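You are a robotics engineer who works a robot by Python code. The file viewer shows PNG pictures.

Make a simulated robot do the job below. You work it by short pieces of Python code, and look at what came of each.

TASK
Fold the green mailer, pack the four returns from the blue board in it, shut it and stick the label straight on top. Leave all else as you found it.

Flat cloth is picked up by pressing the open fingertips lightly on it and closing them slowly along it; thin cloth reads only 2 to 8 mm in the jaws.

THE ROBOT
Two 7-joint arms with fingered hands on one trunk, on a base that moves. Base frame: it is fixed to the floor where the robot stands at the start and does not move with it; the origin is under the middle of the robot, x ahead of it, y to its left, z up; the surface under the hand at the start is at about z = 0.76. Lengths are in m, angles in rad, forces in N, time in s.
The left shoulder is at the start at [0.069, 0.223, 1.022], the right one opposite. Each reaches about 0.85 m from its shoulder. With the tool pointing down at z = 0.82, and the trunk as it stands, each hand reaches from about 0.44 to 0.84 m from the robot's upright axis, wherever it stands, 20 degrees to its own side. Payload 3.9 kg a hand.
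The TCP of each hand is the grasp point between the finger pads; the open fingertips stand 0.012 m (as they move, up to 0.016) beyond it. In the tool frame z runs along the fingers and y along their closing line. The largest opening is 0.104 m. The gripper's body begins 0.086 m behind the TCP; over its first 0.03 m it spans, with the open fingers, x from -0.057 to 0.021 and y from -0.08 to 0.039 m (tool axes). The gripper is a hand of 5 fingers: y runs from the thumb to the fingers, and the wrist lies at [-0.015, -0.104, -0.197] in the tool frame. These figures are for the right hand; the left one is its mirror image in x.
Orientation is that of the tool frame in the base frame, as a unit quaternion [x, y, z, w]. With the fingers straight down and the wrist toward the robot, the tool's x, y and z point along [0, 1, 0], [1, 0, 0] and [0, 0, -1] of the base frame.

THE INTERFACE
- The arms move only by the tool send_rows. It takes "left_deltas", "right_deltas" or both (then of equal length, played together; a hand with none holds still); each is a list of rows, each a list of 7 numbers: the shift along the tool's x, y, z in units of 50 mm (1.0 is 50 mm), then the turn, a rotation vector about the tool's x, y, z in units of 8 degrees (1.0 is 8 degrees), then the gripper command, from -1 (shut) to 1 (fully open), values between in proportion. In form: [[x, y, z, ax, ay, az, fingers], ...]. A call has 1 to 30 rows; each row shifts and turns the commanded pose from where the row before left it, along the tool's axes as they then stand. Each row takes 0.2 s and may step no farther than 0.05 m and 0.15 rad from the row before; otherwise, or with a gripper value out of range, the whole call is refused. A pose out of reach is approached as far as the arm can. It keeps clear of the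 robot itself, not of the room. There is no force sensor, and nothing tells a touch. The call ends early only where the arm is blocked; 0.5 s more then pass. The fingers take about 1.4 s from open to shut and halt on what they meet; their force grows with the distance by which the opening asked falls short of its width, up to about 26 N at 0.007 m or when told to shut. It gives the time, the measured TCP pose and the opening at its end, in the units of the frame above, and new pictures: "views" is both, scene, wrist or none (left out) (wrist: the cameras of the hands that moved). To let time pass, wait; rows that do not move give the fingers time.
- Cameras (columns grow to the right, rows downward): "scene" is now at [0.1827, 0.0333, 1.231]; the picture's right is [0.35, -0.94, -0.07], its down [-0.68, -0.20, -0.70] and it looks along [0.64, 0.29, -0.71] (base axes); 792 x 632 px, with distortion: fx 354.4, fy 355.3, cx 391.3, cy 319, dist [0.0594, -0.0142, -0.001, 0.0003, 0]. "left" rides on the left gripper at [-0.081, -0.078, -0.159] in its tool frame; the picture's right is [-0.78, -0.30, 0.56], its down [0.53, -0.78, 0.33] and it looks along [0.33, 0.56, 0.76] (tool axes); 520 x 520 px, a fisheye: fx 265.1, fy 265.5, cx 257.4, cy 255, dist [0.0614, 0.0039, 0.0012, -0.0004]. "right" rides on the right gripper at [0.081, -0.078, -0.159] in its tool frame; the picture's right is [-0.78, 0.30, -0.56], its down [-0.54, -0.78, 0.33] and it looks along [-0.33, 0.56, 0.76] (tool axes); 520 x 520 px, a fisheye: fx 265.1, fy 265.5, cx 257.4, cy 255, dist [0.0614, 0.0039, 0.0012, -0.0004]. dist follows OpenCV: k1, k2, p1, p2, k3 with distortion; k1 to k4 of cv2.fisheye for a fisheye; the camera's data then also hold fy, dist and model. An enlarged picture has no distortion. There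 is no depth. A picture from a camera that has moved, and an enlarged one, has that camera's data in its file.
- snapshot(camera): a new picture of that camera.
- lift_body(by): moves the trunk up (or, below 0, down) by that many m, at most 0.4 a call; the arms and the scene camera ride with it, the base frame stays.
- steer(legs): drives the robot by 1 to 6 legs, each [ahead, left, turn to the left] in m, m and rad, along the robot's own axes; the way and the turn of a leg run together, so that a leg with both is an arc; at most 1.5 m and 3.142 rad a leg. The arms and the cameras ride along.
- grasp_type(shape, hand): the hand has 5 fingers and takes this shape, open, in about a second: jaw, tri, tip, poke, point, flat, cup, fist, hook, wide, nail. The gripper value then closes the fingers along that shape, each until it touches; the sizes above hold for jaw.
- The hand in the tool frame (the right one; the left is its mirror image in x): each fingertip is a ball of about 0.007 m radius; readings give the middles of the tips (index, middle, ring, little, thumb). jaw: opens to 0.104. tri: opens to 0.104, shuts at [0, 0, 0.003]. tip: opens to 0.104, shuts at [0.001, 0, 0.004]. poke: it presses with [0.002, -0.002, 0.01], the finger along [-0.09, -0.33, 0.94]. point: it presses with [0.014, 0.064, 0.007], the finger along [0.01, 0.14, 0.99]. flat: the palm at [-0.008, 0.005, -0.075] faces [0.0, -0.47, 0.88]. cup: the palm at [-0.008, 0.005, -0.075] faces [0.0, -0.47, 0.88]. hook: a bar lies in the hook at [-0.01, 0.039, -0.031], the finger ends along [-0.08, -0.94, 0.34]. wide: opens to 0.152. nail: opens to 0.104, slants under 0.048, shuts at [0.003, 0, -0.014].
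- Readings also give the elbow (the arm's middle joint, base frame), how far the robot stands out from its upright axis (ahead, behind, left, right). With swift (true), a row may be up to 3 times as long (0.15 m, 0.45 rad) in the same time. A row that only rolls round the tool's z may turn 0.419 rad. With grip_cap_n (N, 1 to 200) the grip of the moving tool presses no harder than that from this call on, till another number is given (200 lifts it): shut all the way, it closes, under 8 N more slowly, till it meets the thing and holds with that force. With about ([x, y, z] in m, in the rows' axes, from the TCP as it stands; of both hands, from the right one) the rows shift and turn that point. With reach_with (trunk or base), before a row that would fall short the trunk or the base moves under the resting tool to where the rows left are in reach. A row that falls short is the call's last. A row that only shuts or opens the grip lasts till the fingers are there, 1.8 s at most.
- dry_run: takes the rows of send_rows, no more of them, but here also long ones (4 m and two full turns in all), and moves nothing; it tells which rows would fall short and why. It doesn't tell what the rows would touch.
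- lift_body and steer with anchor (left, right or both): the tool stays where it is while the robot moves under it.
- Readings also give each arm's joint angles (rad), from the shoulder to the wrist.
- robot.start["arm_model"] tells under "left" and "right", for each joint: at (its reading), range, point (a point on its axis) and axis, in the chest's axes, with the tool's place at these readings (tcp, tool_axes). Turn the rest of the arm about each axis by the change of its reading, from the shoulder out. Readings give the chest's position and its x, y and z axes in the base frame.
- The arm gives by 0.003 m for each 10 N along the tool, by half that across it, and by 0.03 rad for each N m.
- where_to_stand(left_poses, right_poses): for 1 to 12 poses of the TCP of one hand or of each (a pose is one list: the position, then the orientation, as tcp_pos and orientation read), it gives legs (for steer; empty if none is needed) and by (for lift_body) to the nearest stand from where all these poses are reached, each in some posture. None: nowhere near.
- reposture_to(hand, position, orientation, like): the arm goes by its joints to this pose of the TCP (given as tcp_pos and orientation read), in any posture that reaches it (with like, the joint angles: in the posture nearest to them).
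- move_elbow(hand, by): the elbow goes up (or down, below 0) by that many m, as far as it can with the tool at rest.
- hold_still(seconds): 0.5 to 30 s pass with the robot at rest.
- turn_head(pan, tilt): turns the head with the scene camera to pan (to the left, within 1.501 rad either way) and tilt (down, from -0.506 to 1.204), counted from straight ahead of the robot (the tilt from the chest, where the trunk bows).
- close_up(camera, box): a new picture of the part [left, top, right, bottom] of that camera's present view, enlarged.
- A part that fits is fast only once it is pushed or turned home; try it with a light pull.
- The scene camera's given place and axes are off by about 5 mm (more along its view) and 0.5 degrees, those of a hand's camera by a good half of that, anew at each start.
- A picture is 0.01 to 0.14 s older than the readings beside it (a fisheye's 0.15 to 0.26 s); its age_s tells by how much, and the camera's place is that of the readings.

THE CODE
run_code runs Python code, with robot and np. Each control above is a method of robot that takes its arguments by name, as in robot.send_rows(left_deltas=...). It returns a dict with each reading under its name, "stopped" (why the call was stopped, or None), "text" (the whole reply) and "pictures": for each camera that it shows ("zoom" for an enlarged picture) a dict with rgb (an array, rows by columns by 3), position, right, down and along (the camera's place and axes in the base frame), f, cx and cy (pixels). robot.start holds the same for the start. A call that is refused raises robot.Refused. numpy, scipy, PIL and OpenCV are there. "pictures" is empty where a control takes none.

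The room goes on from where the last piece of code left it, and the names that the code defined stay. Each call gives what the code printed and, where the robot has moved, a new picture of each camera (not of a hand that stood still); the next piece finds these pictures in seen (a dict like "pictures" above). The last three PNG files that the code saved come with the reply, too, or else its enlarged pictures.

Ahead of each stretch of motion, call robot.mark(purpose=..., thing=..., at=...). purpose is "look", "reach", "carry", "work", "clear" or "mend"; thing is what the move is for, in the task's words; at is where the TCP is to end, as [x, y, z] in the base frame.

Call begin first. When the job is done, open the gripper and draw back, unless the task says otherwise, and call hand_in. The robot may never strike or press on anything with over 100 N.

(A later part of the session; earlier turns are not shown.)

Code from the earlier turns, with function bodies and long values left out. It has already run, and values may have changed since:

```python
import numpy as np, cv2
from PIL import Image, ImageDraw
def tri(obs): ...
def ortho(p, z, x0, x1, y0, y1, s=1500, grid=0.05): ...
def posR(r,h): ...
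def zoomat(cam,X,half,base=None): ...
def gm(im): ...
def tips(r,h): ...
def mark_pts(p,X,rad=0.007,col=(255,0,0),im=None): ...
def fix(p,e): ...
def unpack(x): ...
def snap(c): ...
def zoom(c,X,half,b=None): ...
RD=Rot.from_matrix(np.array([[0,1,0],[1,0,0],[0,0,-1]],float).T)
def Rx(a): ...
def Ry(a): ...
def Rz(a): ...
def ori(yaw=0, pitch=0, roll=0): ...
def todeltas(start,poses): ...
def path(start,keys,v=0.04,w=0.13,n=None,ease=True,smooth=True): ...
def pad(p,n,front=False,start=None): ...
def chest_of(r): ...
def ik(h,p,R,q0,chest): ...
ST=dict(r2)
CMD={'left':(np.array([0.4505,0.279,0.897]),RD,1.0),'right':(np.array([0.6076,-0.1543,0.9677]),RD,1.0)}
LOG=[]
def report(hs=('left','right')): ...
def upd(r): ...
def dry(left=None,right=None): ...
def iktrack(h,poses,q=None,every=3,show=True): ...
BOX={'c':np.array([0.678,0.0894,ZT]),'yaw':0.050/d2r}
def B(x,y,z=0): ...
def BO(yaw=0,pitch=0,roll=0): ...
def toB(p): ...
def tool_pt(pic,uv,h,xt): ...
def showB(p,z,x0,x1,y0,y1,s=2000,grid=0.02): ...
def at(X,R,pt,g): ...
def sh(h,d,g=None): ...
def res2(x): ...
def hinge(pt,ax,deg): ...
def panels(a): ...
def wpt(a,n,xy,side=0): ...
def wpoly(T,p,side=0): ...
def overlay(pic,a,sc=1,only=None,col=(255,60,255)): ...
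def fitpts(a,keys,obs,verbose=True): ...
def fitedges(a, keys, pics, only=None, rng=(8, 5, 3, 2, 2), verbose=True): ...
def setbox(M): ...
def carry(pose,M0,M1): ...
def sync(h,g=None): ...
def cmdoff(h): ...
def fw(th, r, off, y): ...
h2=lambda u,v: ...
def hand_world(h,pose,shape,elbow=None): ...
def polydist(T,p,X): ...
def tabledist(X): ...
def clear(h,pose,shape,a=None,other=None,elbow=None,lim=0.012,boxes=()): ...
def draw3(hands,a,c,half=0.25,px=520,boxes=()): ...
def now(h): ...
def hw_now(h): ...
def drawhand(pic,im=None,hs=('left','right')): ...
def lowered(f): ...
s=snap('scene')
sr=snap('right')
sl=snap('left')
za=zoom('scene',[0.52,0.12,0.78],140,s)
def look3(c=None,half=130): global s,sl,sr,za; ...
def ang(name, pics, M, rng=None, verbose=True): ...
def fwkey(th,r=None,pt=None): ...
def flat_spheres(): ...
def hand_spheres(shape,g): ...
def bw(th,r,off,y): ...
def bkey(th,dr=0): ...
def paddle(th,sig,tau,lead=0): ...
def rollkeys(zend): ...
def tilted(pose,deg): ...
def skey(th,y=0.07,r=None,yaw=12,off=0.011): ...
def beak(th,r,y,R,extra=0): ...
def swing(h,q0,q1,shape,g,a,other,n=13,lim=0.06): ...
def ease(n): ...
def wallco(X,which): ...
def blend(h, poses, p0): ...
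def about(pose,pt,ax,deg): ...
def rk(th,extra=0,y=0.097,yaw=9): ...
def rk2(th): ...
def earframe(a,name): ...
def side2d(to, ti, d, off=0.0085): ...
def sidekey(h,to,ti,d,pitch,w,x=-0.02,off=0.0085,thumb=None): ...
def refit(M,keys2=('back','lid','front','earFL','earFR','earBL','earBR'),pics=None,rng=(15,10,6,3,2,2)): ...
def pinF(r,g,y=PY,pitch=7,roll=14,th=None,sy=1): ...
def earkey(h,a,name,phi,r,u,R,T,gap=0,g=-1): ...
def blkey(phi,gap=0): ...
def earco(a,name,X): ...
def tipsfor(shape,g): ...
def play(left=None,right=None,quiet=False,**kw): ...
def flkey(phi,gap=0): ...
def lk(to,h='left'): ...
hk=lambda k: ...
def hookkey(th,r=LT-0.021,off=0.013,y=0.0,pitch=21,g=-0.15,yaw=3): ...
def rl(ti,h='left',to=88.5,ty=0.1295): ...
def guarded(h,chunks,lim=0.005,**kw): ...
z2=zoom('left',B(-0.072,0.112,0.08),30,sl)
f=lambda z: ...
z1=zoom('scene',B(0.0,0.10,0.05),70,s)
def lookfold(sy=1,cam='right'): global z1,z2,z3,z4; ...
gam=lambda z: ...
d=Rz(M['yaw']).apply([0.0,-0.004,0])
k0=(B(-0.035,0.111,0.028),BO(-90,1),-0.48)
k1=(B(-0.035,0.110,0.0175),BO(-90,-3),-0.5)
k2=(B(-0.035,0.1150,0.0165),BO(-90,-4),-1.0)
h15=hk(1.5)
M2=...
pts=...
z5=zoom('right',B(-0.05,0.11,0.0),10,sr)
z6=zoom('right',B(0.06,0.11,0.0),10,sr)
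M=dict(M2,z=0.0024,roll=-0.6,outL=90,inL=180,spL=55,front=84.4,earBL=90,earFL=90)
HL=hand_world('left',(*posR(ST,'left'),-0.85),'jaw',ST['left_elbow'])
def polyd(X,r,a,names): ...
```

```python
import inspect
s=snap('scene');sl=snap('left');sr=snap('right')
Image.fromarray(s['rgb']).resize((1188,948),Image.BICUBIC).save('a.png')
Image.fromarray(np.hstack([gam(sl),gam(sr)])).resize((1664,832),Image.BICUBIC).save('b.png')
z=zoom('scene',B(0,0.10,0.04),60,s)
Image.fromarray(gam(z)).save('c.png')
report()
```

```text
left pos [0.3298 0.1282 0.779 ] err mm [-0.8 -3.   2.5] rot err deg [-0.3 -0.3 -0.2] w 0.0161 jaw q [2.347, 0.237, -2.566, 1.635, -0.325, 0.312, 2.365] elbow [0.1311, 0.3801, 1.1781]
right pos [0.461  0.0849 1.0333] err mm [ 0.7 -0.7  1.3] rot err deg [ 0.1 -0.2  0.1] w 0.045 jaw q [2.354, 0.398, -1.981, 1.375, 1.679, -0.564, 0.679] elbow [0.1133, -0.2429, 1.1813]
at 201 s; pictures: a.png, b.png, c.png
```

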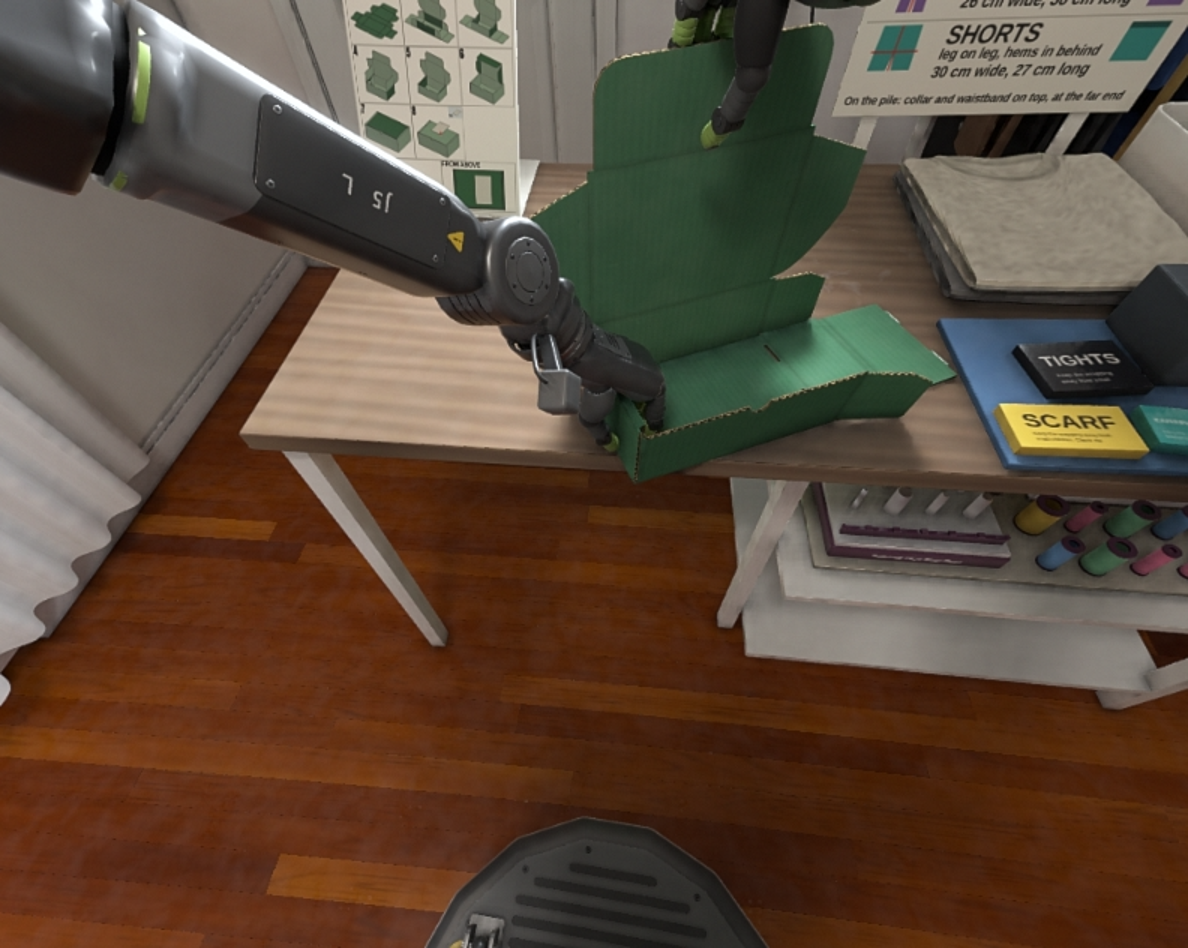

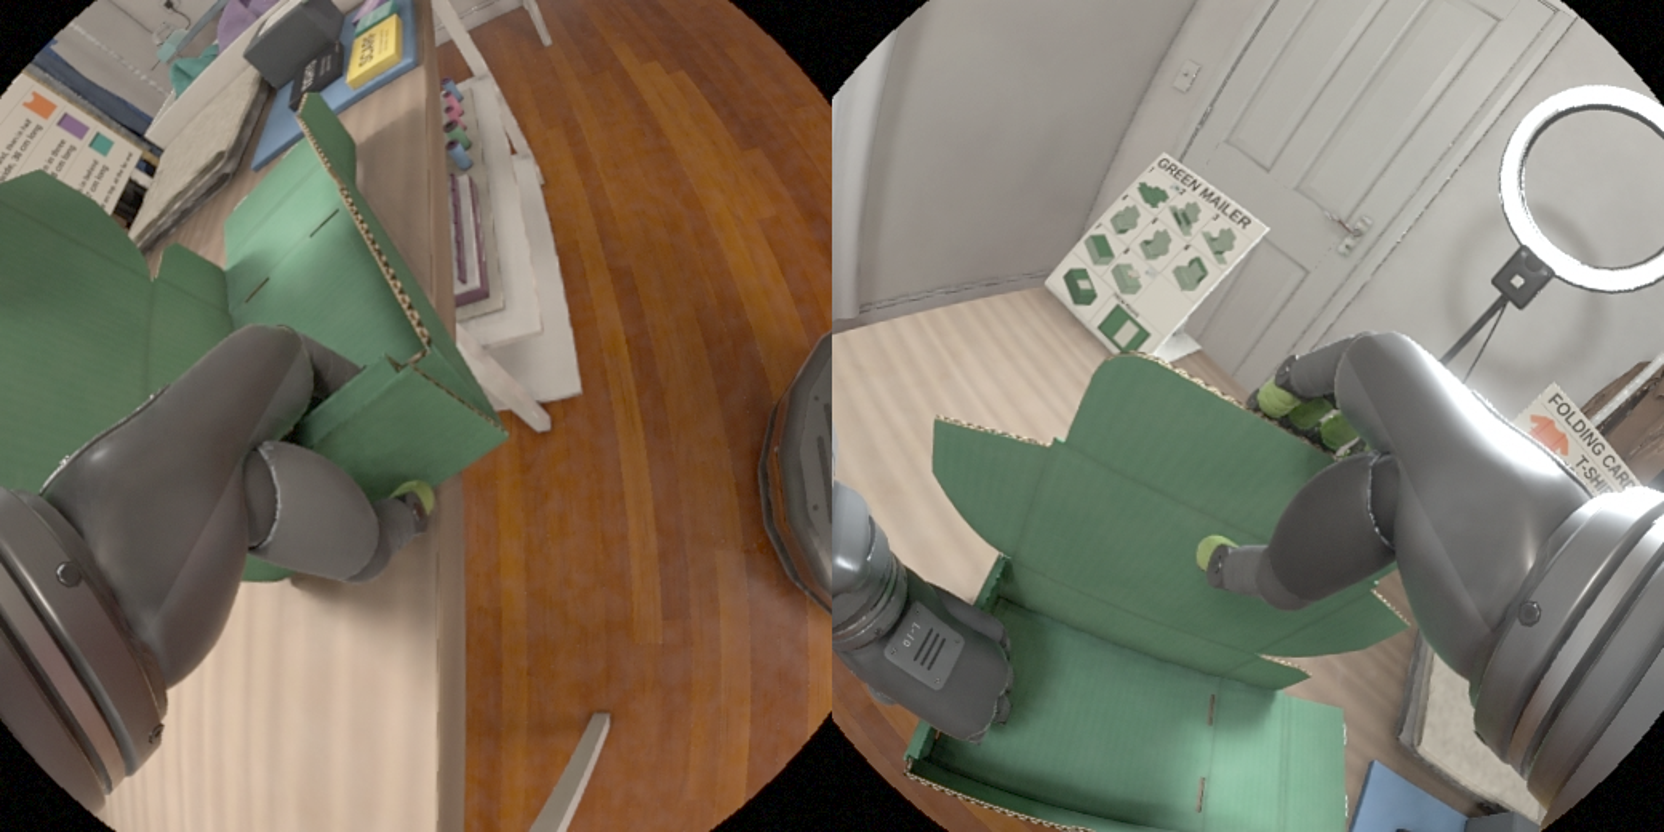

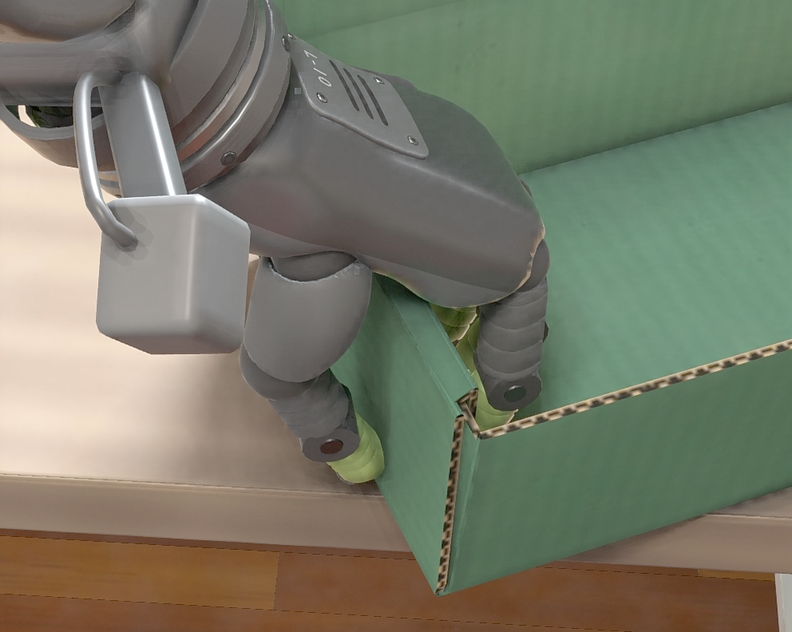

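```python
for r in LOG[-22:]:
    p,R=posR(r,'left');print(round(r['clock'],1),toB(p).round(4),r['left_grip_width'],(Rz(-BOX['yaw'])*R*RD.inv()).as_euler('zyx',degrees=True).round(1),'| R',np.round(r['right_tcp_pos'],3),r['right_grip_width'])
print(LOG[-1]['text'])
print(toB(tips(ST,'left')))
print(BOX)
z1=zoom('scene',B(-0.075,0.112,0.075),16,s)
z2=zoom('left',B(-0.072,0.112,0.08),30,sl)
z3=zoom('right',B(0.06,0.11,0.05),30,sr)
z4=zoom('right',B(-0.06,0.11,0.03),30,sr)
Image.fromarray(gam(z1)).save('a.png');Image.fromarray(gam(z2)).resize((900,900)).save('b.png')
Image.fromarray(np.hstack([cv2.resize(gam(z4),(900,900)),cv2.resize(gam(z3),(900,900))])).save('c.png')
```

```text
120.0 [0.1708 0.2214 0.0757] 0.0 [-19.8  24.9 -50.6] | R [0.282 0.1   0.819] 0.0
135.9 [0.1189 0.1783 0.0242] 0.0 [-18.8  23.6 -50.1] | R [ 0.35  -0.011  0.792] 0.0006
139.4 [0.0484 0.0846 0.0296] 0.0 [ 12.6 -12.8 -44.5] | R [ 0.351 -0.013  0.791] 0.0007
143.2 [0.061  0.0712 0.0264] 0.0 [ 15.1 -14.7 -43.1] | R [ 0.351 -0.012  0.791] 0.0
150.0 [-0.0845  0.2268  0.0365] 0.0 [  4.2  -6.4 -56.1] | R [ 0.35  -0.012  0.792] 0.0
160.8 [-0.0321  0.0801  0.0268] 0.0 [-17.6   7.2 -21.8] | R [ 0.35  -0.012  0.792] 0.0
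170.7 [-0.0312  0.3409  0.0006] 0.0 [-89.8   0.5 -80.2] | R [ 0.35  -0.012  0.793] 0.0
176.0 [-0.0279  0.1619  0.1013] 0.0738 [-91.2   2.3 -65.3] | R [ 0.351 -0.011  0.791] 0.0
178.1 [-0.029   0.1142  0.072 ] 0.061 [-91.6   0.9 -36.8] | R [ 0.352 -0.013  0.792] 0.0
179.3 [-0.0292  0.1201  0.0774] 0.061 [-91.7   1.  -36.4] | R [ 0.352 -0.013  0.792] 0.0
181.5 [-0.0279  0.1168  0.0818] 0.0495 [-93.4   0.  -15.3] | R [ 0.35  -0.013  0.792] 0.0
184.0 [-0.0288  0.1237  0.084 ] 0.061 [-92.6   1.2 -26.1] | R [ 0.351 -0.012  0.792] 0.0
188.7 [-0.0301  0.1231  0.0826] 0.0604 [-92.6   1.5 -26.1] | R [0.455 0.082 1.032] 0.045
190.0 [-0.0279  0.118   0.0692] 0.0498 [-92.5   0.8 -21.1] | R [0.461 0.086 1.032] 0.045
191.2 [-0.0279  0.1167  0.0595] 0.035 [-92.4   0.7 -16.5] | R [0.461 0.086 1.031] 0.045
192.6 [-0.0274  0.1205  0.0534] 0.0266 [-92.9   0.5  -6.3] | R [0.461 0.086 1.031] 0.045
193.9 [-0.0279  0.1219  0.0547] 0.0194 [-92.8  -0.3  -0.7] | R [0.462 0.084 1.032] 0.045
195.9 [-0.0287  0.1227  0.0544] 0.0177 [-92.8   0.5  -6.8] | R [0.461 0.085 1.033] 0.045
197.4 [-0.0301  0.1165  0.0291] 0.0356 [-92.9  -0.1  -3.2] | R [0.461 0.085 1.033] 0.045
198.8 [-0.029   0.1219  0.0288] 0.0179 [-93.1   0.2  -2.1] | R [0.461 0.085 1.033] 0.045
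200.0 [-0.0314  0.1142  0.0185] 0.0284 [-92.6   0.    2.9] | R [0.461 0.085 1.033] 0.045
201.4 [-0.0302  0.1179  0.019 ] 0.0161 [-92.6  -0.3   3.6] | R [0.461 0.085 1.033] 0.045
clock: 201.4
left_tcp_pos: [0.3298, 0.1282, 0.779]
left_orientation: [0.975, 0.222, -0.006, -0.031]
left_grip_width: 0.0161
left_shape: jaw
left_fingertips: [[-0.0076, 0.0141, 0.0027], [0.0114, 0.0142, 0.0029], [0.0268, 0.0126, -0.0006], [0.0428, 0.0141, -0.0129], [-0.0006, -0.0053, -0.0001]]
left_joint angles: [2.347, 0.237, -2.566, 1.635, -0.325, 0.312, 2.365]
left_elbow: [0.1311, 0.3801, 1.1781]
right_tcp_pos: [0.461, 0.0849, 1.0333]
right_orientation: [0.51, 0.837, 0.193, 0.034]
right_grip_width: 0.045
right_shape: jaw
right_fingertips: [[0.0054, 0.0287, 0.004], [-0.0113, 0.0292, 0.0043], [-0.0272, 0.0293, -0.0002], [-0.043, 0.0311, -0.0124], [0.0005, -0.0308, 0.0034]]
right_joint angles: [2.354, 0.398, -1.981, 1.375, 1.679, -0.564, 0.679]
right_elbow: [0.1133, -0.2429, 1.1813]
left joints allow a turn about the tool's z of: [2.094, 0.0]
trunk travel left (down, up): [-0.15, 0.241]
robot x, y, heading: [-0.2195, 0.0948, -0.004]
stands out: [0.739, 0.432, 0.361, 0.412]
chest position: [-0.1857, 0.0911, 1.0264]
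chest axes: [[0.9771, -0.001, -0.2128], [0.001, 1.0, 0.0001], [0.2128, -0.0004, 0.9771]]
head pan, tilt: [0.15, 0.719]
[[-0.0384  0.1044  0.0154]
 [-0.0194  0.1034  0.0152]
 [-0.004   0.1041  0.0189]
 [ 0.0118  0.1011  0.0311]
 [-0.0306  0.1232  0.0194]]
{'c': array([0.4123, 0.0387, 0.76  ]), 'yaw': np.float64(28.29115302924343)}
at 201 s; pictures: a.png, b.png, c.png
```

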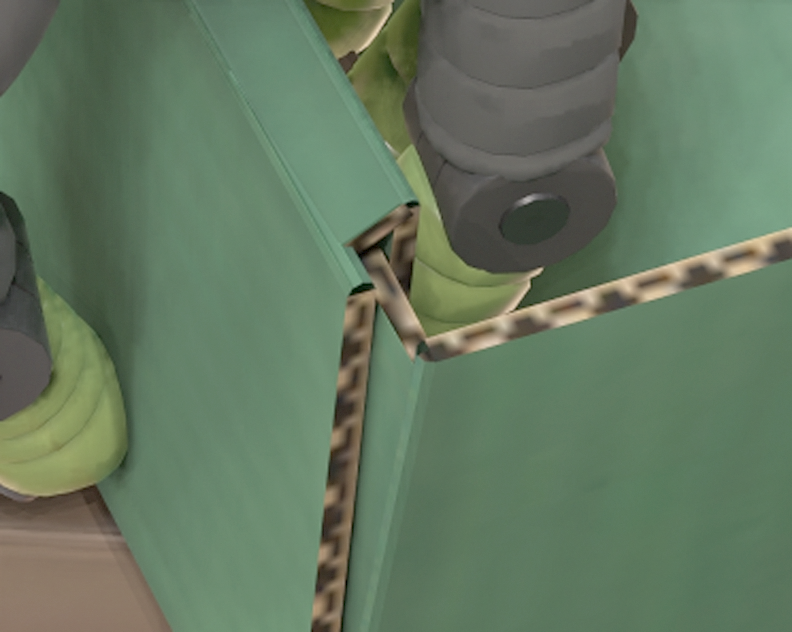

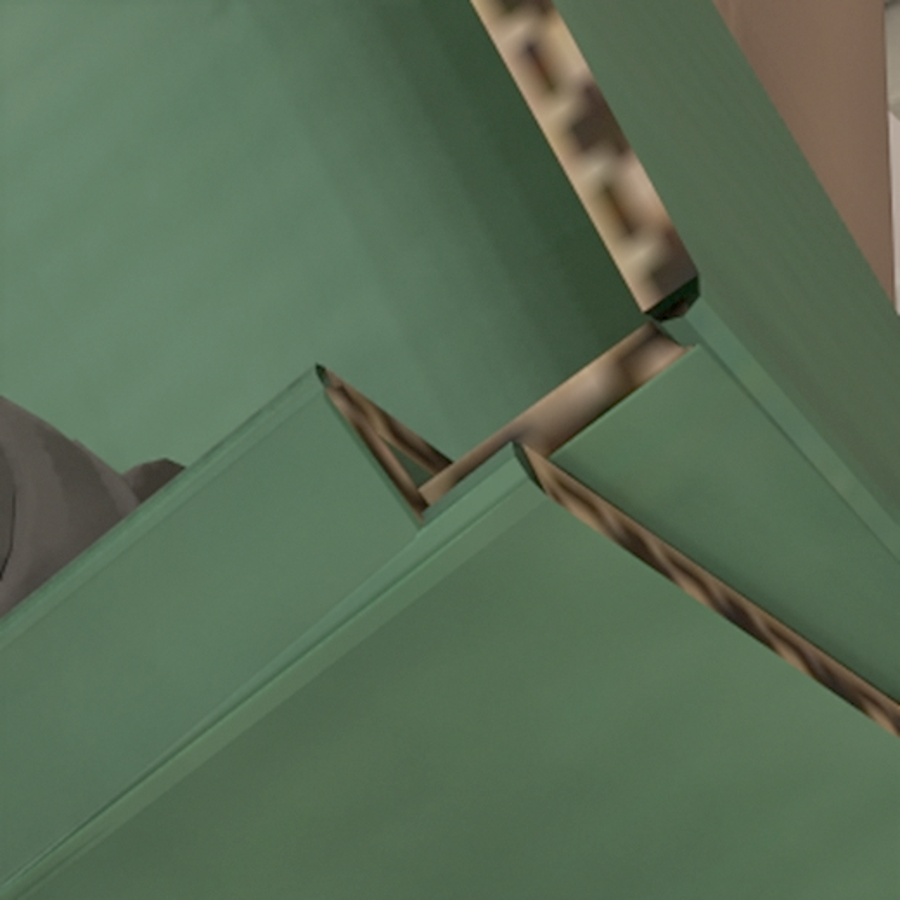

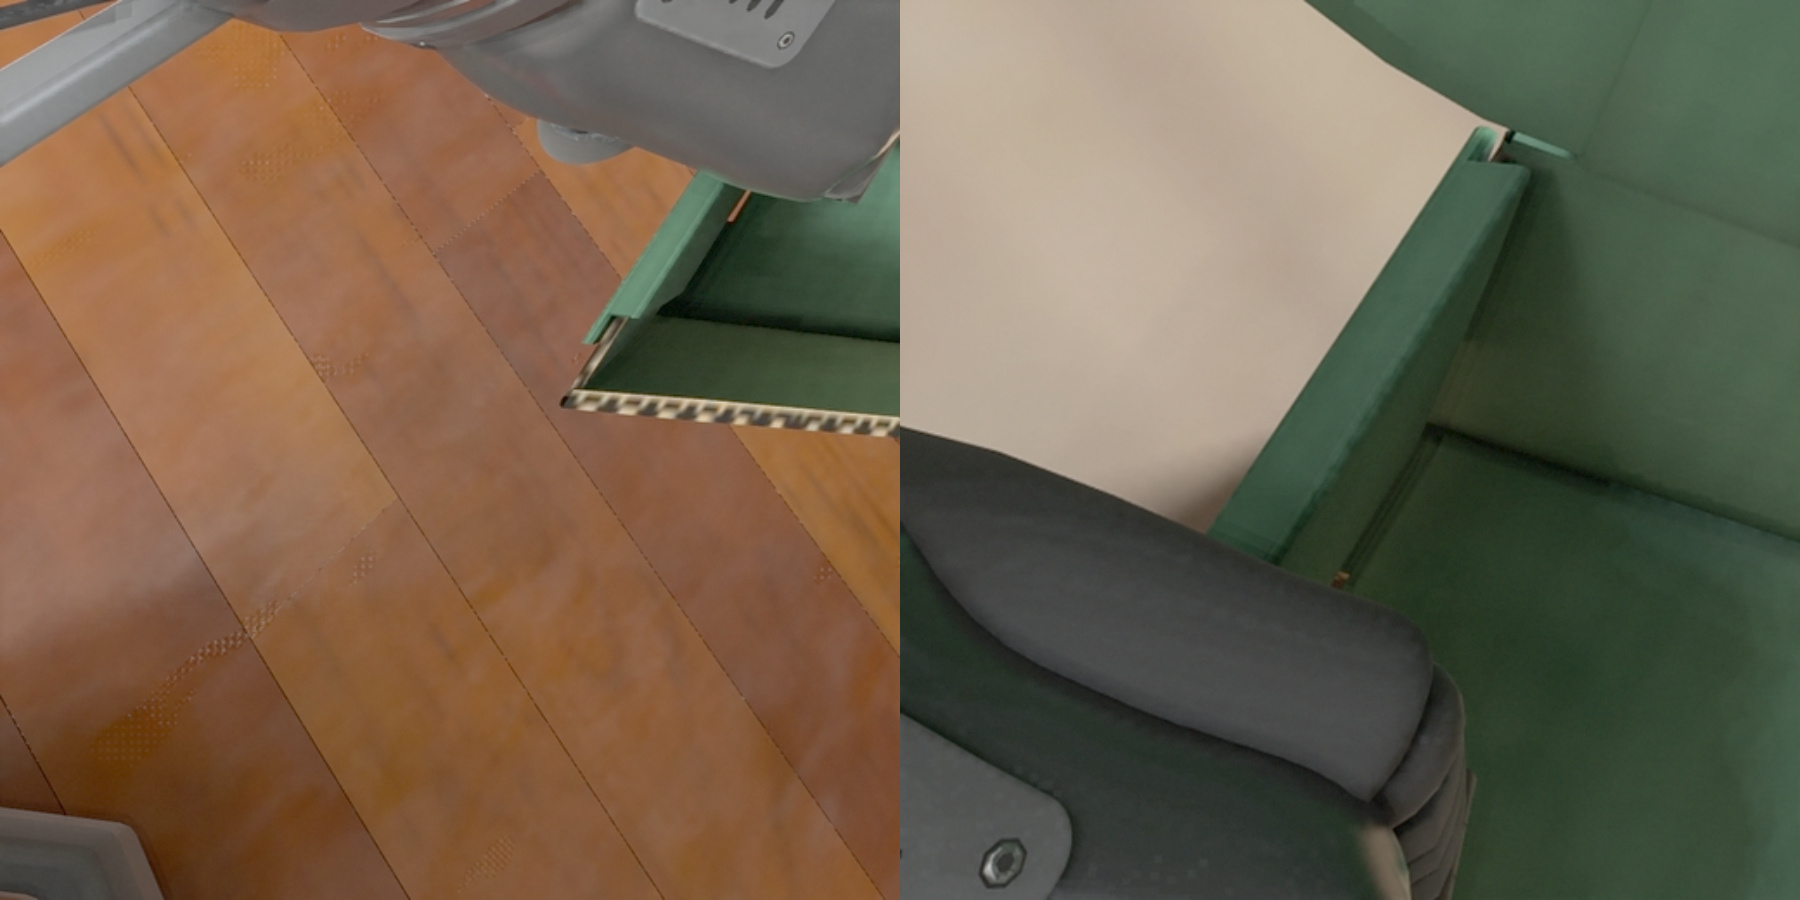

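```python
yb=Rz(BOX['yaw']).apply([0,1,0]);xb=Rz(BOX['yaw']).apply([1,0,0])
p0=now('left');th0=tips(ST,'left')[4]
FT=np.array(ST['left_fingertips'])
def palmpts(pose,h='left',yw=0.1123):
    # where the palm plane passes over the crest, for some tool x
    out=[]
    for x in(0.0,0.02,0.035,0.05):
        ys=np.linspace(-0.03,0.03,121);P=np.c_[np.full(121,x if h=='left' else -x),ys,-0.075+(ys-0.005)*0.47/0.88]
        Q=toB(pose[0]+pose[1].apply(P));k=np.argmin(abs(abs(Q[:,1])-yw));out.append([Q[k,0],Q[k,2],ys[k]])
    return np.array(out)
for rho in(0,10,14,18,22,26):
    p=about(p0,th0,yb,rho)
    print(rho,'tips z',toB(p[0]+p[1].apply(FT))[:,2].round(4),'palm x,z',palmpts(p)[:,:2].round(3).tolist())
    print('    ',clear('left',(p[0],p[1],-0.75),'jaw',M,other=hw_now('right'),lim=0.012))
ps=[about(CMD['left'],th0,yb,r) for r in np.linspace(4,26,6)]
dry(left=ps);iktrack('left',ps,every=1);
print(toB(CMD['left'][0]),toB(p0[0]))
```

```text
0 tips z [0.0154 0.0152 0.0189 0.0311 0.0194] palm x,z [[-0.031, 0.096], [-0.011, 0.097], [0.004, 0.097], [0.019, 0.098]]
     table:m3 7,i3 7,t3 10 | floor:m3 3,i3 3,r3 7 | earFL:i3 2,m3 2,r3 5 | earBL:r3 7,l3 7 | outL:i3 5,t3 5,m3 5 | spL:palm 11 | inL:i3 -1,m3 -0,r3 2
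10 tips z [0.0168 0.0134 0.0143 0.0235 0.0194] palm x,z [[-0.017, 0.095], [0.002, 0.092], [0.017, 0.09], [0.032, 0.088]]
     table:m3 5,r3 7,i3 8 | floor:m3 1,r3 2,i3 4 | earFL:i3 2,m3 2,r3 5 | earBL:l3 7,r3 8 | wingL:wrist 9 | outL:i3 5,t3 5,m3 5 | spL:palm 5,l1 9 | inL:i3 -1,m3 -0,r3 2
14 tips z [0.0174 0.0127 0.0125 0.0205 0.0194] palm x,z [[-0.012, 0.094], [0.007, 0.089], [0.022, 0.086], [0.037, 0.083]]
     table:r3 5,m3 5,i3 9 | floor:r3 0,m3 0,i3 5 | earFL:i3 2,m3 2,r3 5 | earBL:l3 7,r3 8,palm 11 | wingL:wrist -3 | outL:i3 5,t3 5,m3 5 | spL:palm 2,l1 7 | inL:i3 -1,m3 -0,r3 2
18 tips z [0.018  0.012  0.0107 0.0174 0.0194] palm x,z [[-0.007, 0.092], [0.012, 0.087], [0.027, 0.083], [0.041, 0.078]]
     table:r3 3,m3 4 | floor:r3 -1,m3 -0 | earFL:i3 2,m3 2,r3 5 | earBL:palm 7,l3 7,r3 8 | wingL:wrist -13 | outL:palm 5,i3 5,t3 5 | spL:palm -2 | inL:palm -2,i3 -1,m3 -0
22 tips z [0.0186 0.0114 0.009  0.0143 0.0194] palm x,z [[-0.002, 0.09], [0.017, 0.083], [0.031, 0.078], [0.045, 0.073]]
     table:r3 1,m3 4 | floor:r3 -3,m3 -1 | earFL:i3 2,m3 2,r3 5 | earBL:palm 3,l3 7,l1 8 | wingL:wrist -21 | outL:palm 1,i3 5,t3 5 | spL:palm -5 | inL:palm -6,i3 -1,m3 -0
26 tips z [0.0193 0.0108 0.0073 0.0113 0.0194] palm x,z [[0.003, 0.088], [0.021, 0.08], [0.035, 0.074], [0.049, 0.068]]
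     table:r3 -0,m3 3,l3 5 | floor:r3 -5,m3 -1,l3 0 | back:palm 12 | lid:palm 7 | earFL:i3 2,m3 2,r3 5 | earBL:palm -2 | wingL:wrist -23,cuff -19 | outL:palm -4 | spL:palm -10 | inL:palm -9
every row is in reach
left fingertips at the last pose, as now bent (base frame): [[0.327, 0.114, 0.776], [0.342, 0.121, 0.769], [0.356, 0.129, 0.764], [0.373, 0.135, 0.768], [0.326, 0.134, 0.777]]
0 [0.33  0.131 0.776] [ 2.29  0.27 -2.52  1.56 -0.31  0.41  2.35] err 0.000 0.000 elb [0.14 0.39 1.16]
1 [0.33  0.131 0.776] [ 2.25  0.3  -2.48  1.51 -0.28  0.5   2.32] err 0.000 0.000 elb [0.14 0.4  1.15]
2 [0.33  0.131 0.776] [ 2.2   0.32 -2.45  1.44 -0.25  0.59  2.31] err 0.000 0.000 elb [0.15 0.4  1.13]
3 [0.33  0.131 0.776] [ 2.16  0.33 -2.41  1.38 -0.21  0.68  2.29] err 0.000 0.000 elb [0.15 0.41 1.12]
4 [0.329 0.131 0.776] [ 2.11  0.34 -2.38  1.31 -0.18  0.76  2.28] err 0.000 0.000 elb [0.15 0.41 1.11]
5 [0.329 0.131 0.776] [ 2.07  0.34 -2.36  1.24 -0.15  0.85  2.27] err 0.000 0.000 elb [0.16 0.41 1.09]
[-0.0281  0.1202  0.0165] [-0.0302  0.1179  0.019 ]
at 201 s; pictures: scene
```

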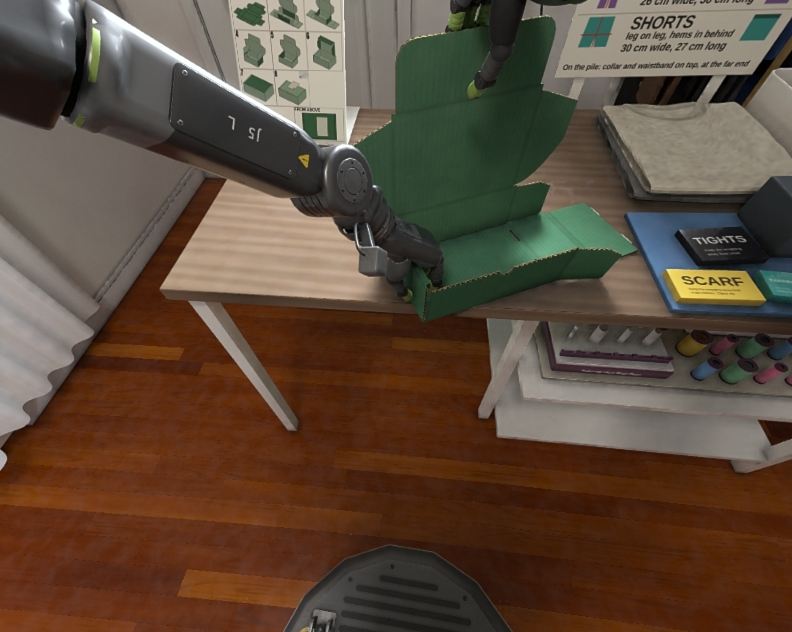

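```python
c0=CMD['left'];thc=c0[0]+c0[1].apply(FT[4])
def rollp(rho,pit,dz=0,yaw=0):
    p=about(about(about(c0,thc,xb,-pit),thc,yb,rho),thc,[0,0,1],yaw);return (p[0]+[0,0,dz],p[1],-1)
k=rollp(14,3,0.001,2)
act=(k[0]+(p0[0]-c0[0]),k[1],-0.75)
print(toB(act[0]+act[1].apply(FT)),palmpts(act),toB(act[0]+act[1].apply([0.015,-0.104,-0.197])))
print(clear('left',act,'jaw',M,other=hw_now('right'),lim=0.012))
robot.mark(purpose='work',thing='left inner wall of the mailer',at=[float(v) for v in k[0]])
play(left=path(CMD['left'],[k],w=0.06),grip_cap_n=8)
print(toB(tips(ST,'left')),palmpts(now('left')))
def lookL():
    global s,sl,sr,z1,z2,z3,z4
    s=snap('scene');sl=snap('left');sr=snap('right')
    z1=zoom('scene',B(-0.06,0.112,0.06),36,s)
    z2=zoom('left',B(-0.06,0.112,0.08),40,sl)
    z3=zoom('right',B(0.05,0.11,0.05),40,sr)
    z4=zoom('right',B(-0.05,0.11,0.03),40,sr)
    Image.fromarray(gam(z1)).resize((1188,948),Image.BICUBIC).save('a.png');Image.fromarray(gam(z2)).resize((900,900)).save('b.png')
    Image.fromarray(np.hstack([cv2.resize(gam(z4),(900,900)),cv2.resize(gam(z3),(900,900))])).save('c.png')
lookL()
```

```text
[[-0.0382  0.1039  0.0193]
 [-0.0198  0.1037  0.0145]
 [-0.004   0.1051  0.0143]
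 [ 0.0144  0.1034  0.0224]
 [-0.0306  0.1232  0.0205]] [[-0.0122  0.093   0.005 ]
 [ 0.0073  0.0882  0.005 ]
 [ 0.0219  0.0848  0.0045]
 [ 0.0365  0.0813  0.0045]] [0.0327 0.22   0.2086]
table:m3 7,r3 7,t3 10 | floor:m3 2,r3 2,i3 6 | earFL:i3 2,m3 2,r3 4 | earBL:l3 5,r3 6,l1 7 | wingL:wrist 7 | outL:t3 5,i3 5,m3 5 | spL:palm 1,l1 2 | inL:i3 -1,m3 -0,palm 1
left pos [0.3307 0.1312 0.7775] err mm [ 0.  -0.1 -0.2] rot err deg [ 0.2 -0.2 -0.4] w 0.0104 jaw q [2.15, 0.389, -2.375, 1.478, -0.34, 0.543, 2.367] elbow [0.1409, 0.4255, 1.1251]
clock 203.1
[[-0.0349  0.1082  0.0146]
 [-0.0185  0.1074  0.0126]
 [-0.002   0.1071  0.0117]
 [ 0.0168  0.1085  0.0183]
 [-0.0279  0.1287  0.0148]] [[-0.0107  0.0893  0.007 ]
 [ 0.0088  0.0849  0.0065]
 [ 0.0233  0.0813  0.0065]
 [ 0.038   0.0781  0.006 ]]
at 203 s; pictures: scene, left, a.png, b.png, c.png
```

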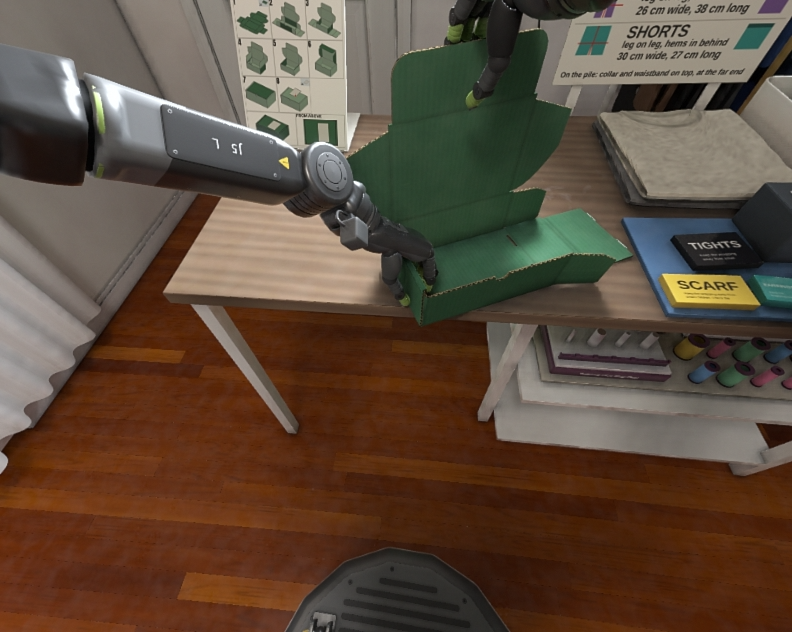

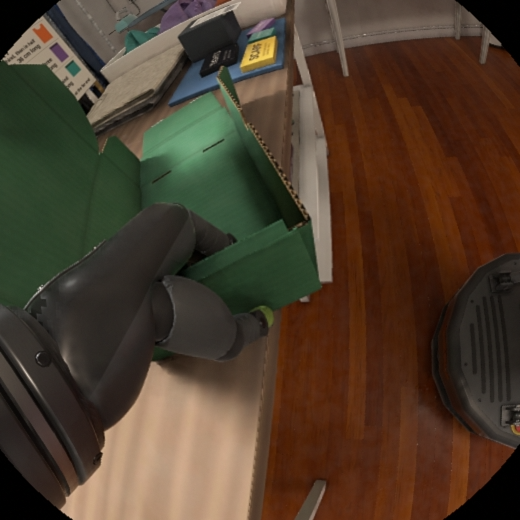

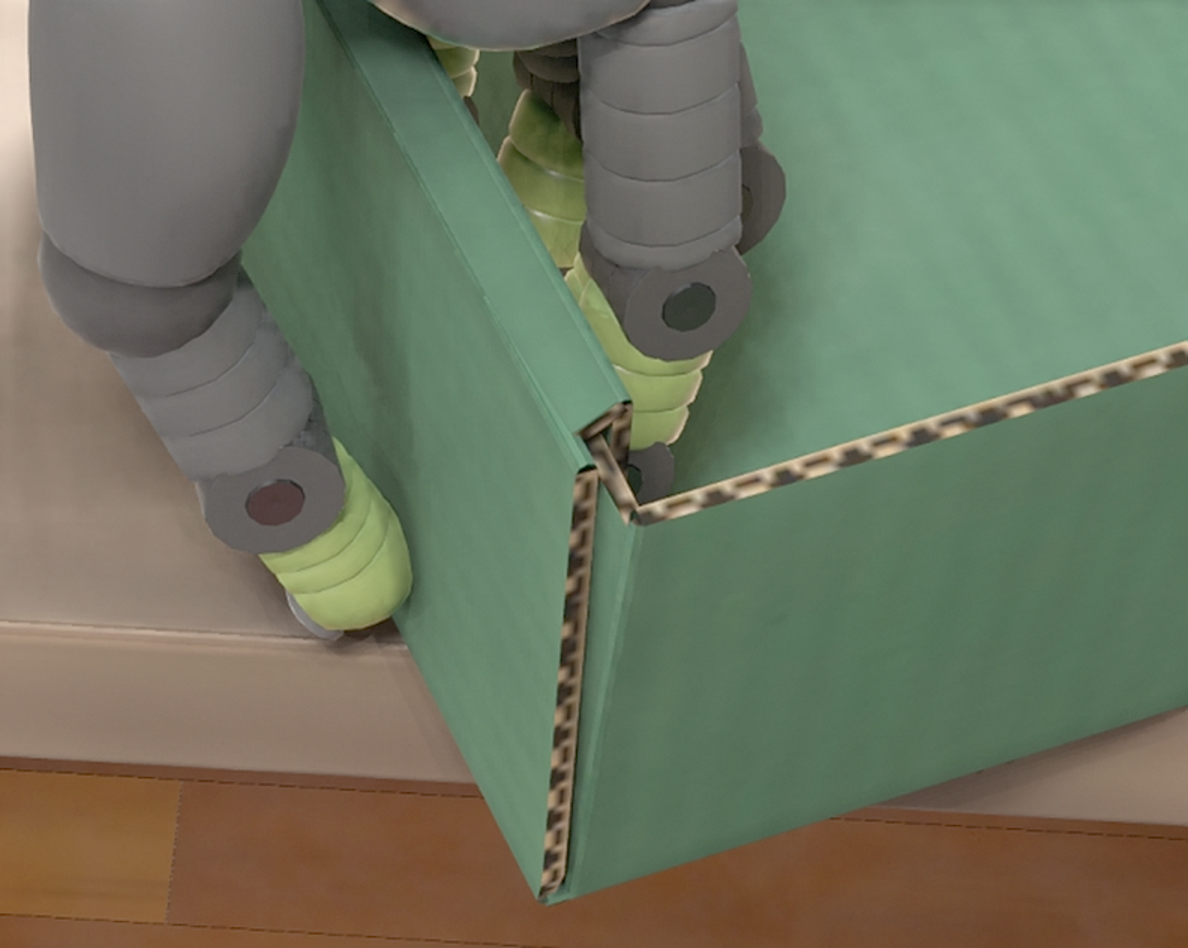

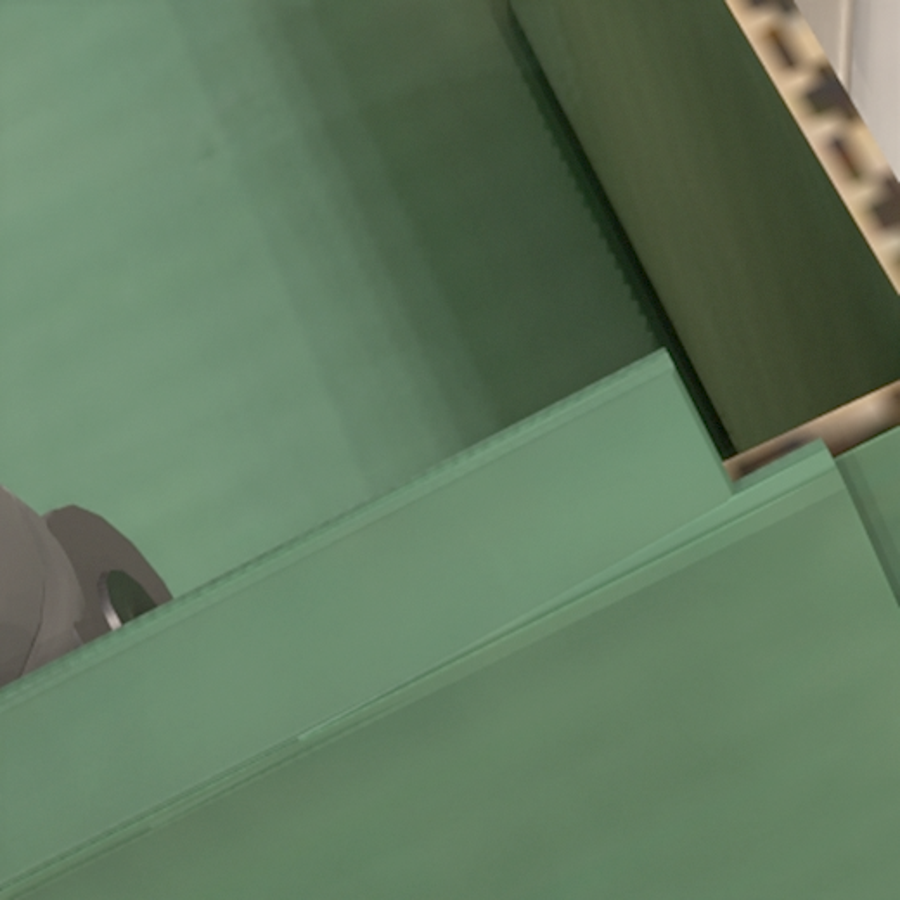

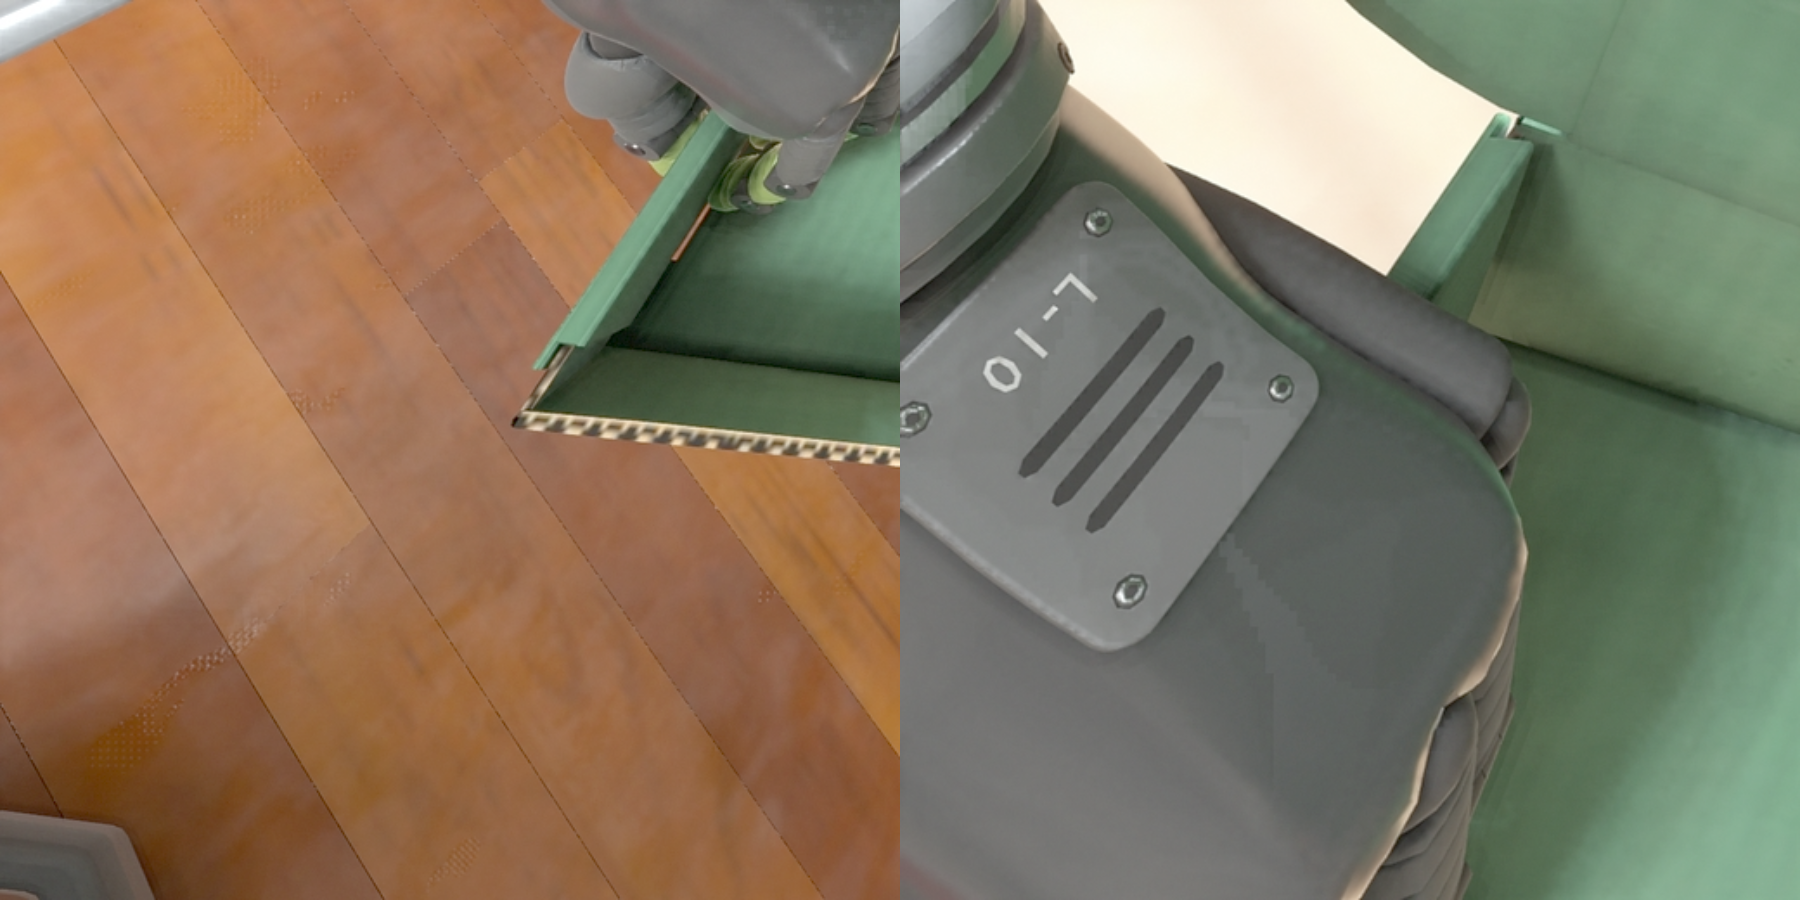

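```python
M2=fitedges(M,['x','y','yaw','front','back'],[zoom('scene',B(0,0,0.03),130,s),sl,sr],only=['floor','front','outL','outR','inR','earFR','earBR','back'])
rt=tips(ST,'left')[2]
k1=about(about(CMD['left'],rt,xb,-1.5),rt,yb,6)
k2=about(about(CMD['left'],rt,xb,-3),rt,yb,11)
FT=np.array(ST['left_fingertips'])
for k in(k1,k2):
    print(toB(k[0]+k[1].apply(FT))[:,2],palmpts(k,yw=0.115)[:,:2].round(3).tolist());print(clear('left',(k[0],k[1],-0.8),'jaw',M2,lim=0.008))
guarded('left',[path(CMD['left'],[k1],w=0.06),path(k1,[k2],w=0.06)],lim=0.0015)
report(['left']);print(toB(tips(ST,'left')),palmpts(now('left'),yw=0.115))
lookL()
```

```text
{'x': 0.4105, 'y': 0.0434, 'yaw': 27.5662, 'front': 84.4383, 'back': 90.402} n 546 med mm 1.12
[0.0182 0.0144 0.0117 0.0162 0.0171] [[-0.002, 0.09], [0.017, 0.083], [0.031, 0.078], [0.045, 0.073]]
table:r3 4,m3 6 | floor:r3 -0,m3 1 | earFL:t3 4,m3 4,i3 4 | earBL:palm 4,l1 5,l3 6 | wingL:wrist -4,cuff 2 | outL:palm 0,t3 1,l1 5 | spL:palm -6,l1 -1 | inL:palm -5,l1 -1
[0.021  0.0158 0.0117 0.0144 0.0188] [[0.004, 0.089], [0.023, 0.08], [0.036, 0.074], [0.05, 0.068]]
table:r3 4,m3 7 | floor:r3 -0,m3 3,l3 5 | lid:palm 8 | earFL:t3 4,i3 4,m3 4 | earBL:palm -1,l1 1 | wingL:cuff -7,palm -5,wrist -3 | outL:palm -5,t3 1 | spL:palm -11 | inL:palm -10
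0 err mm (box) [-1.  -1.6  2.4] w 0.0098 cmd w 0.0000
GUARD
left pos [0.3311 0.1299 0.7824] err mm [-0.2 -1.9  2.4] rot err deg [ 0.6 -1.1 -0.4] w 0.0098 jaw q [2.093, 0.421, -2.313, 1.412, -0.293, 0.635, 2.327] elbow [0.1421, 0.4336, 1.1086]
[[-0.0353  0.1082  0.0211]
 [-0.0181  0.1074  0.0165]
 [-0.0024  0.1054  0.0142]
 [ 0.0161  0.1079  0.0207]
 [-0.0279  0.1273  0.0199]] [[-0.0043  0.0936  0.005 ]
 [ 0.0147  0.0874  0.0045]
 [ 0.029   0.0829  0.004 ]
 [ 0.0432  0.0781  0.004 ]]
at 204 s; pictures: scene, left, a.png, b.png, c.png
```

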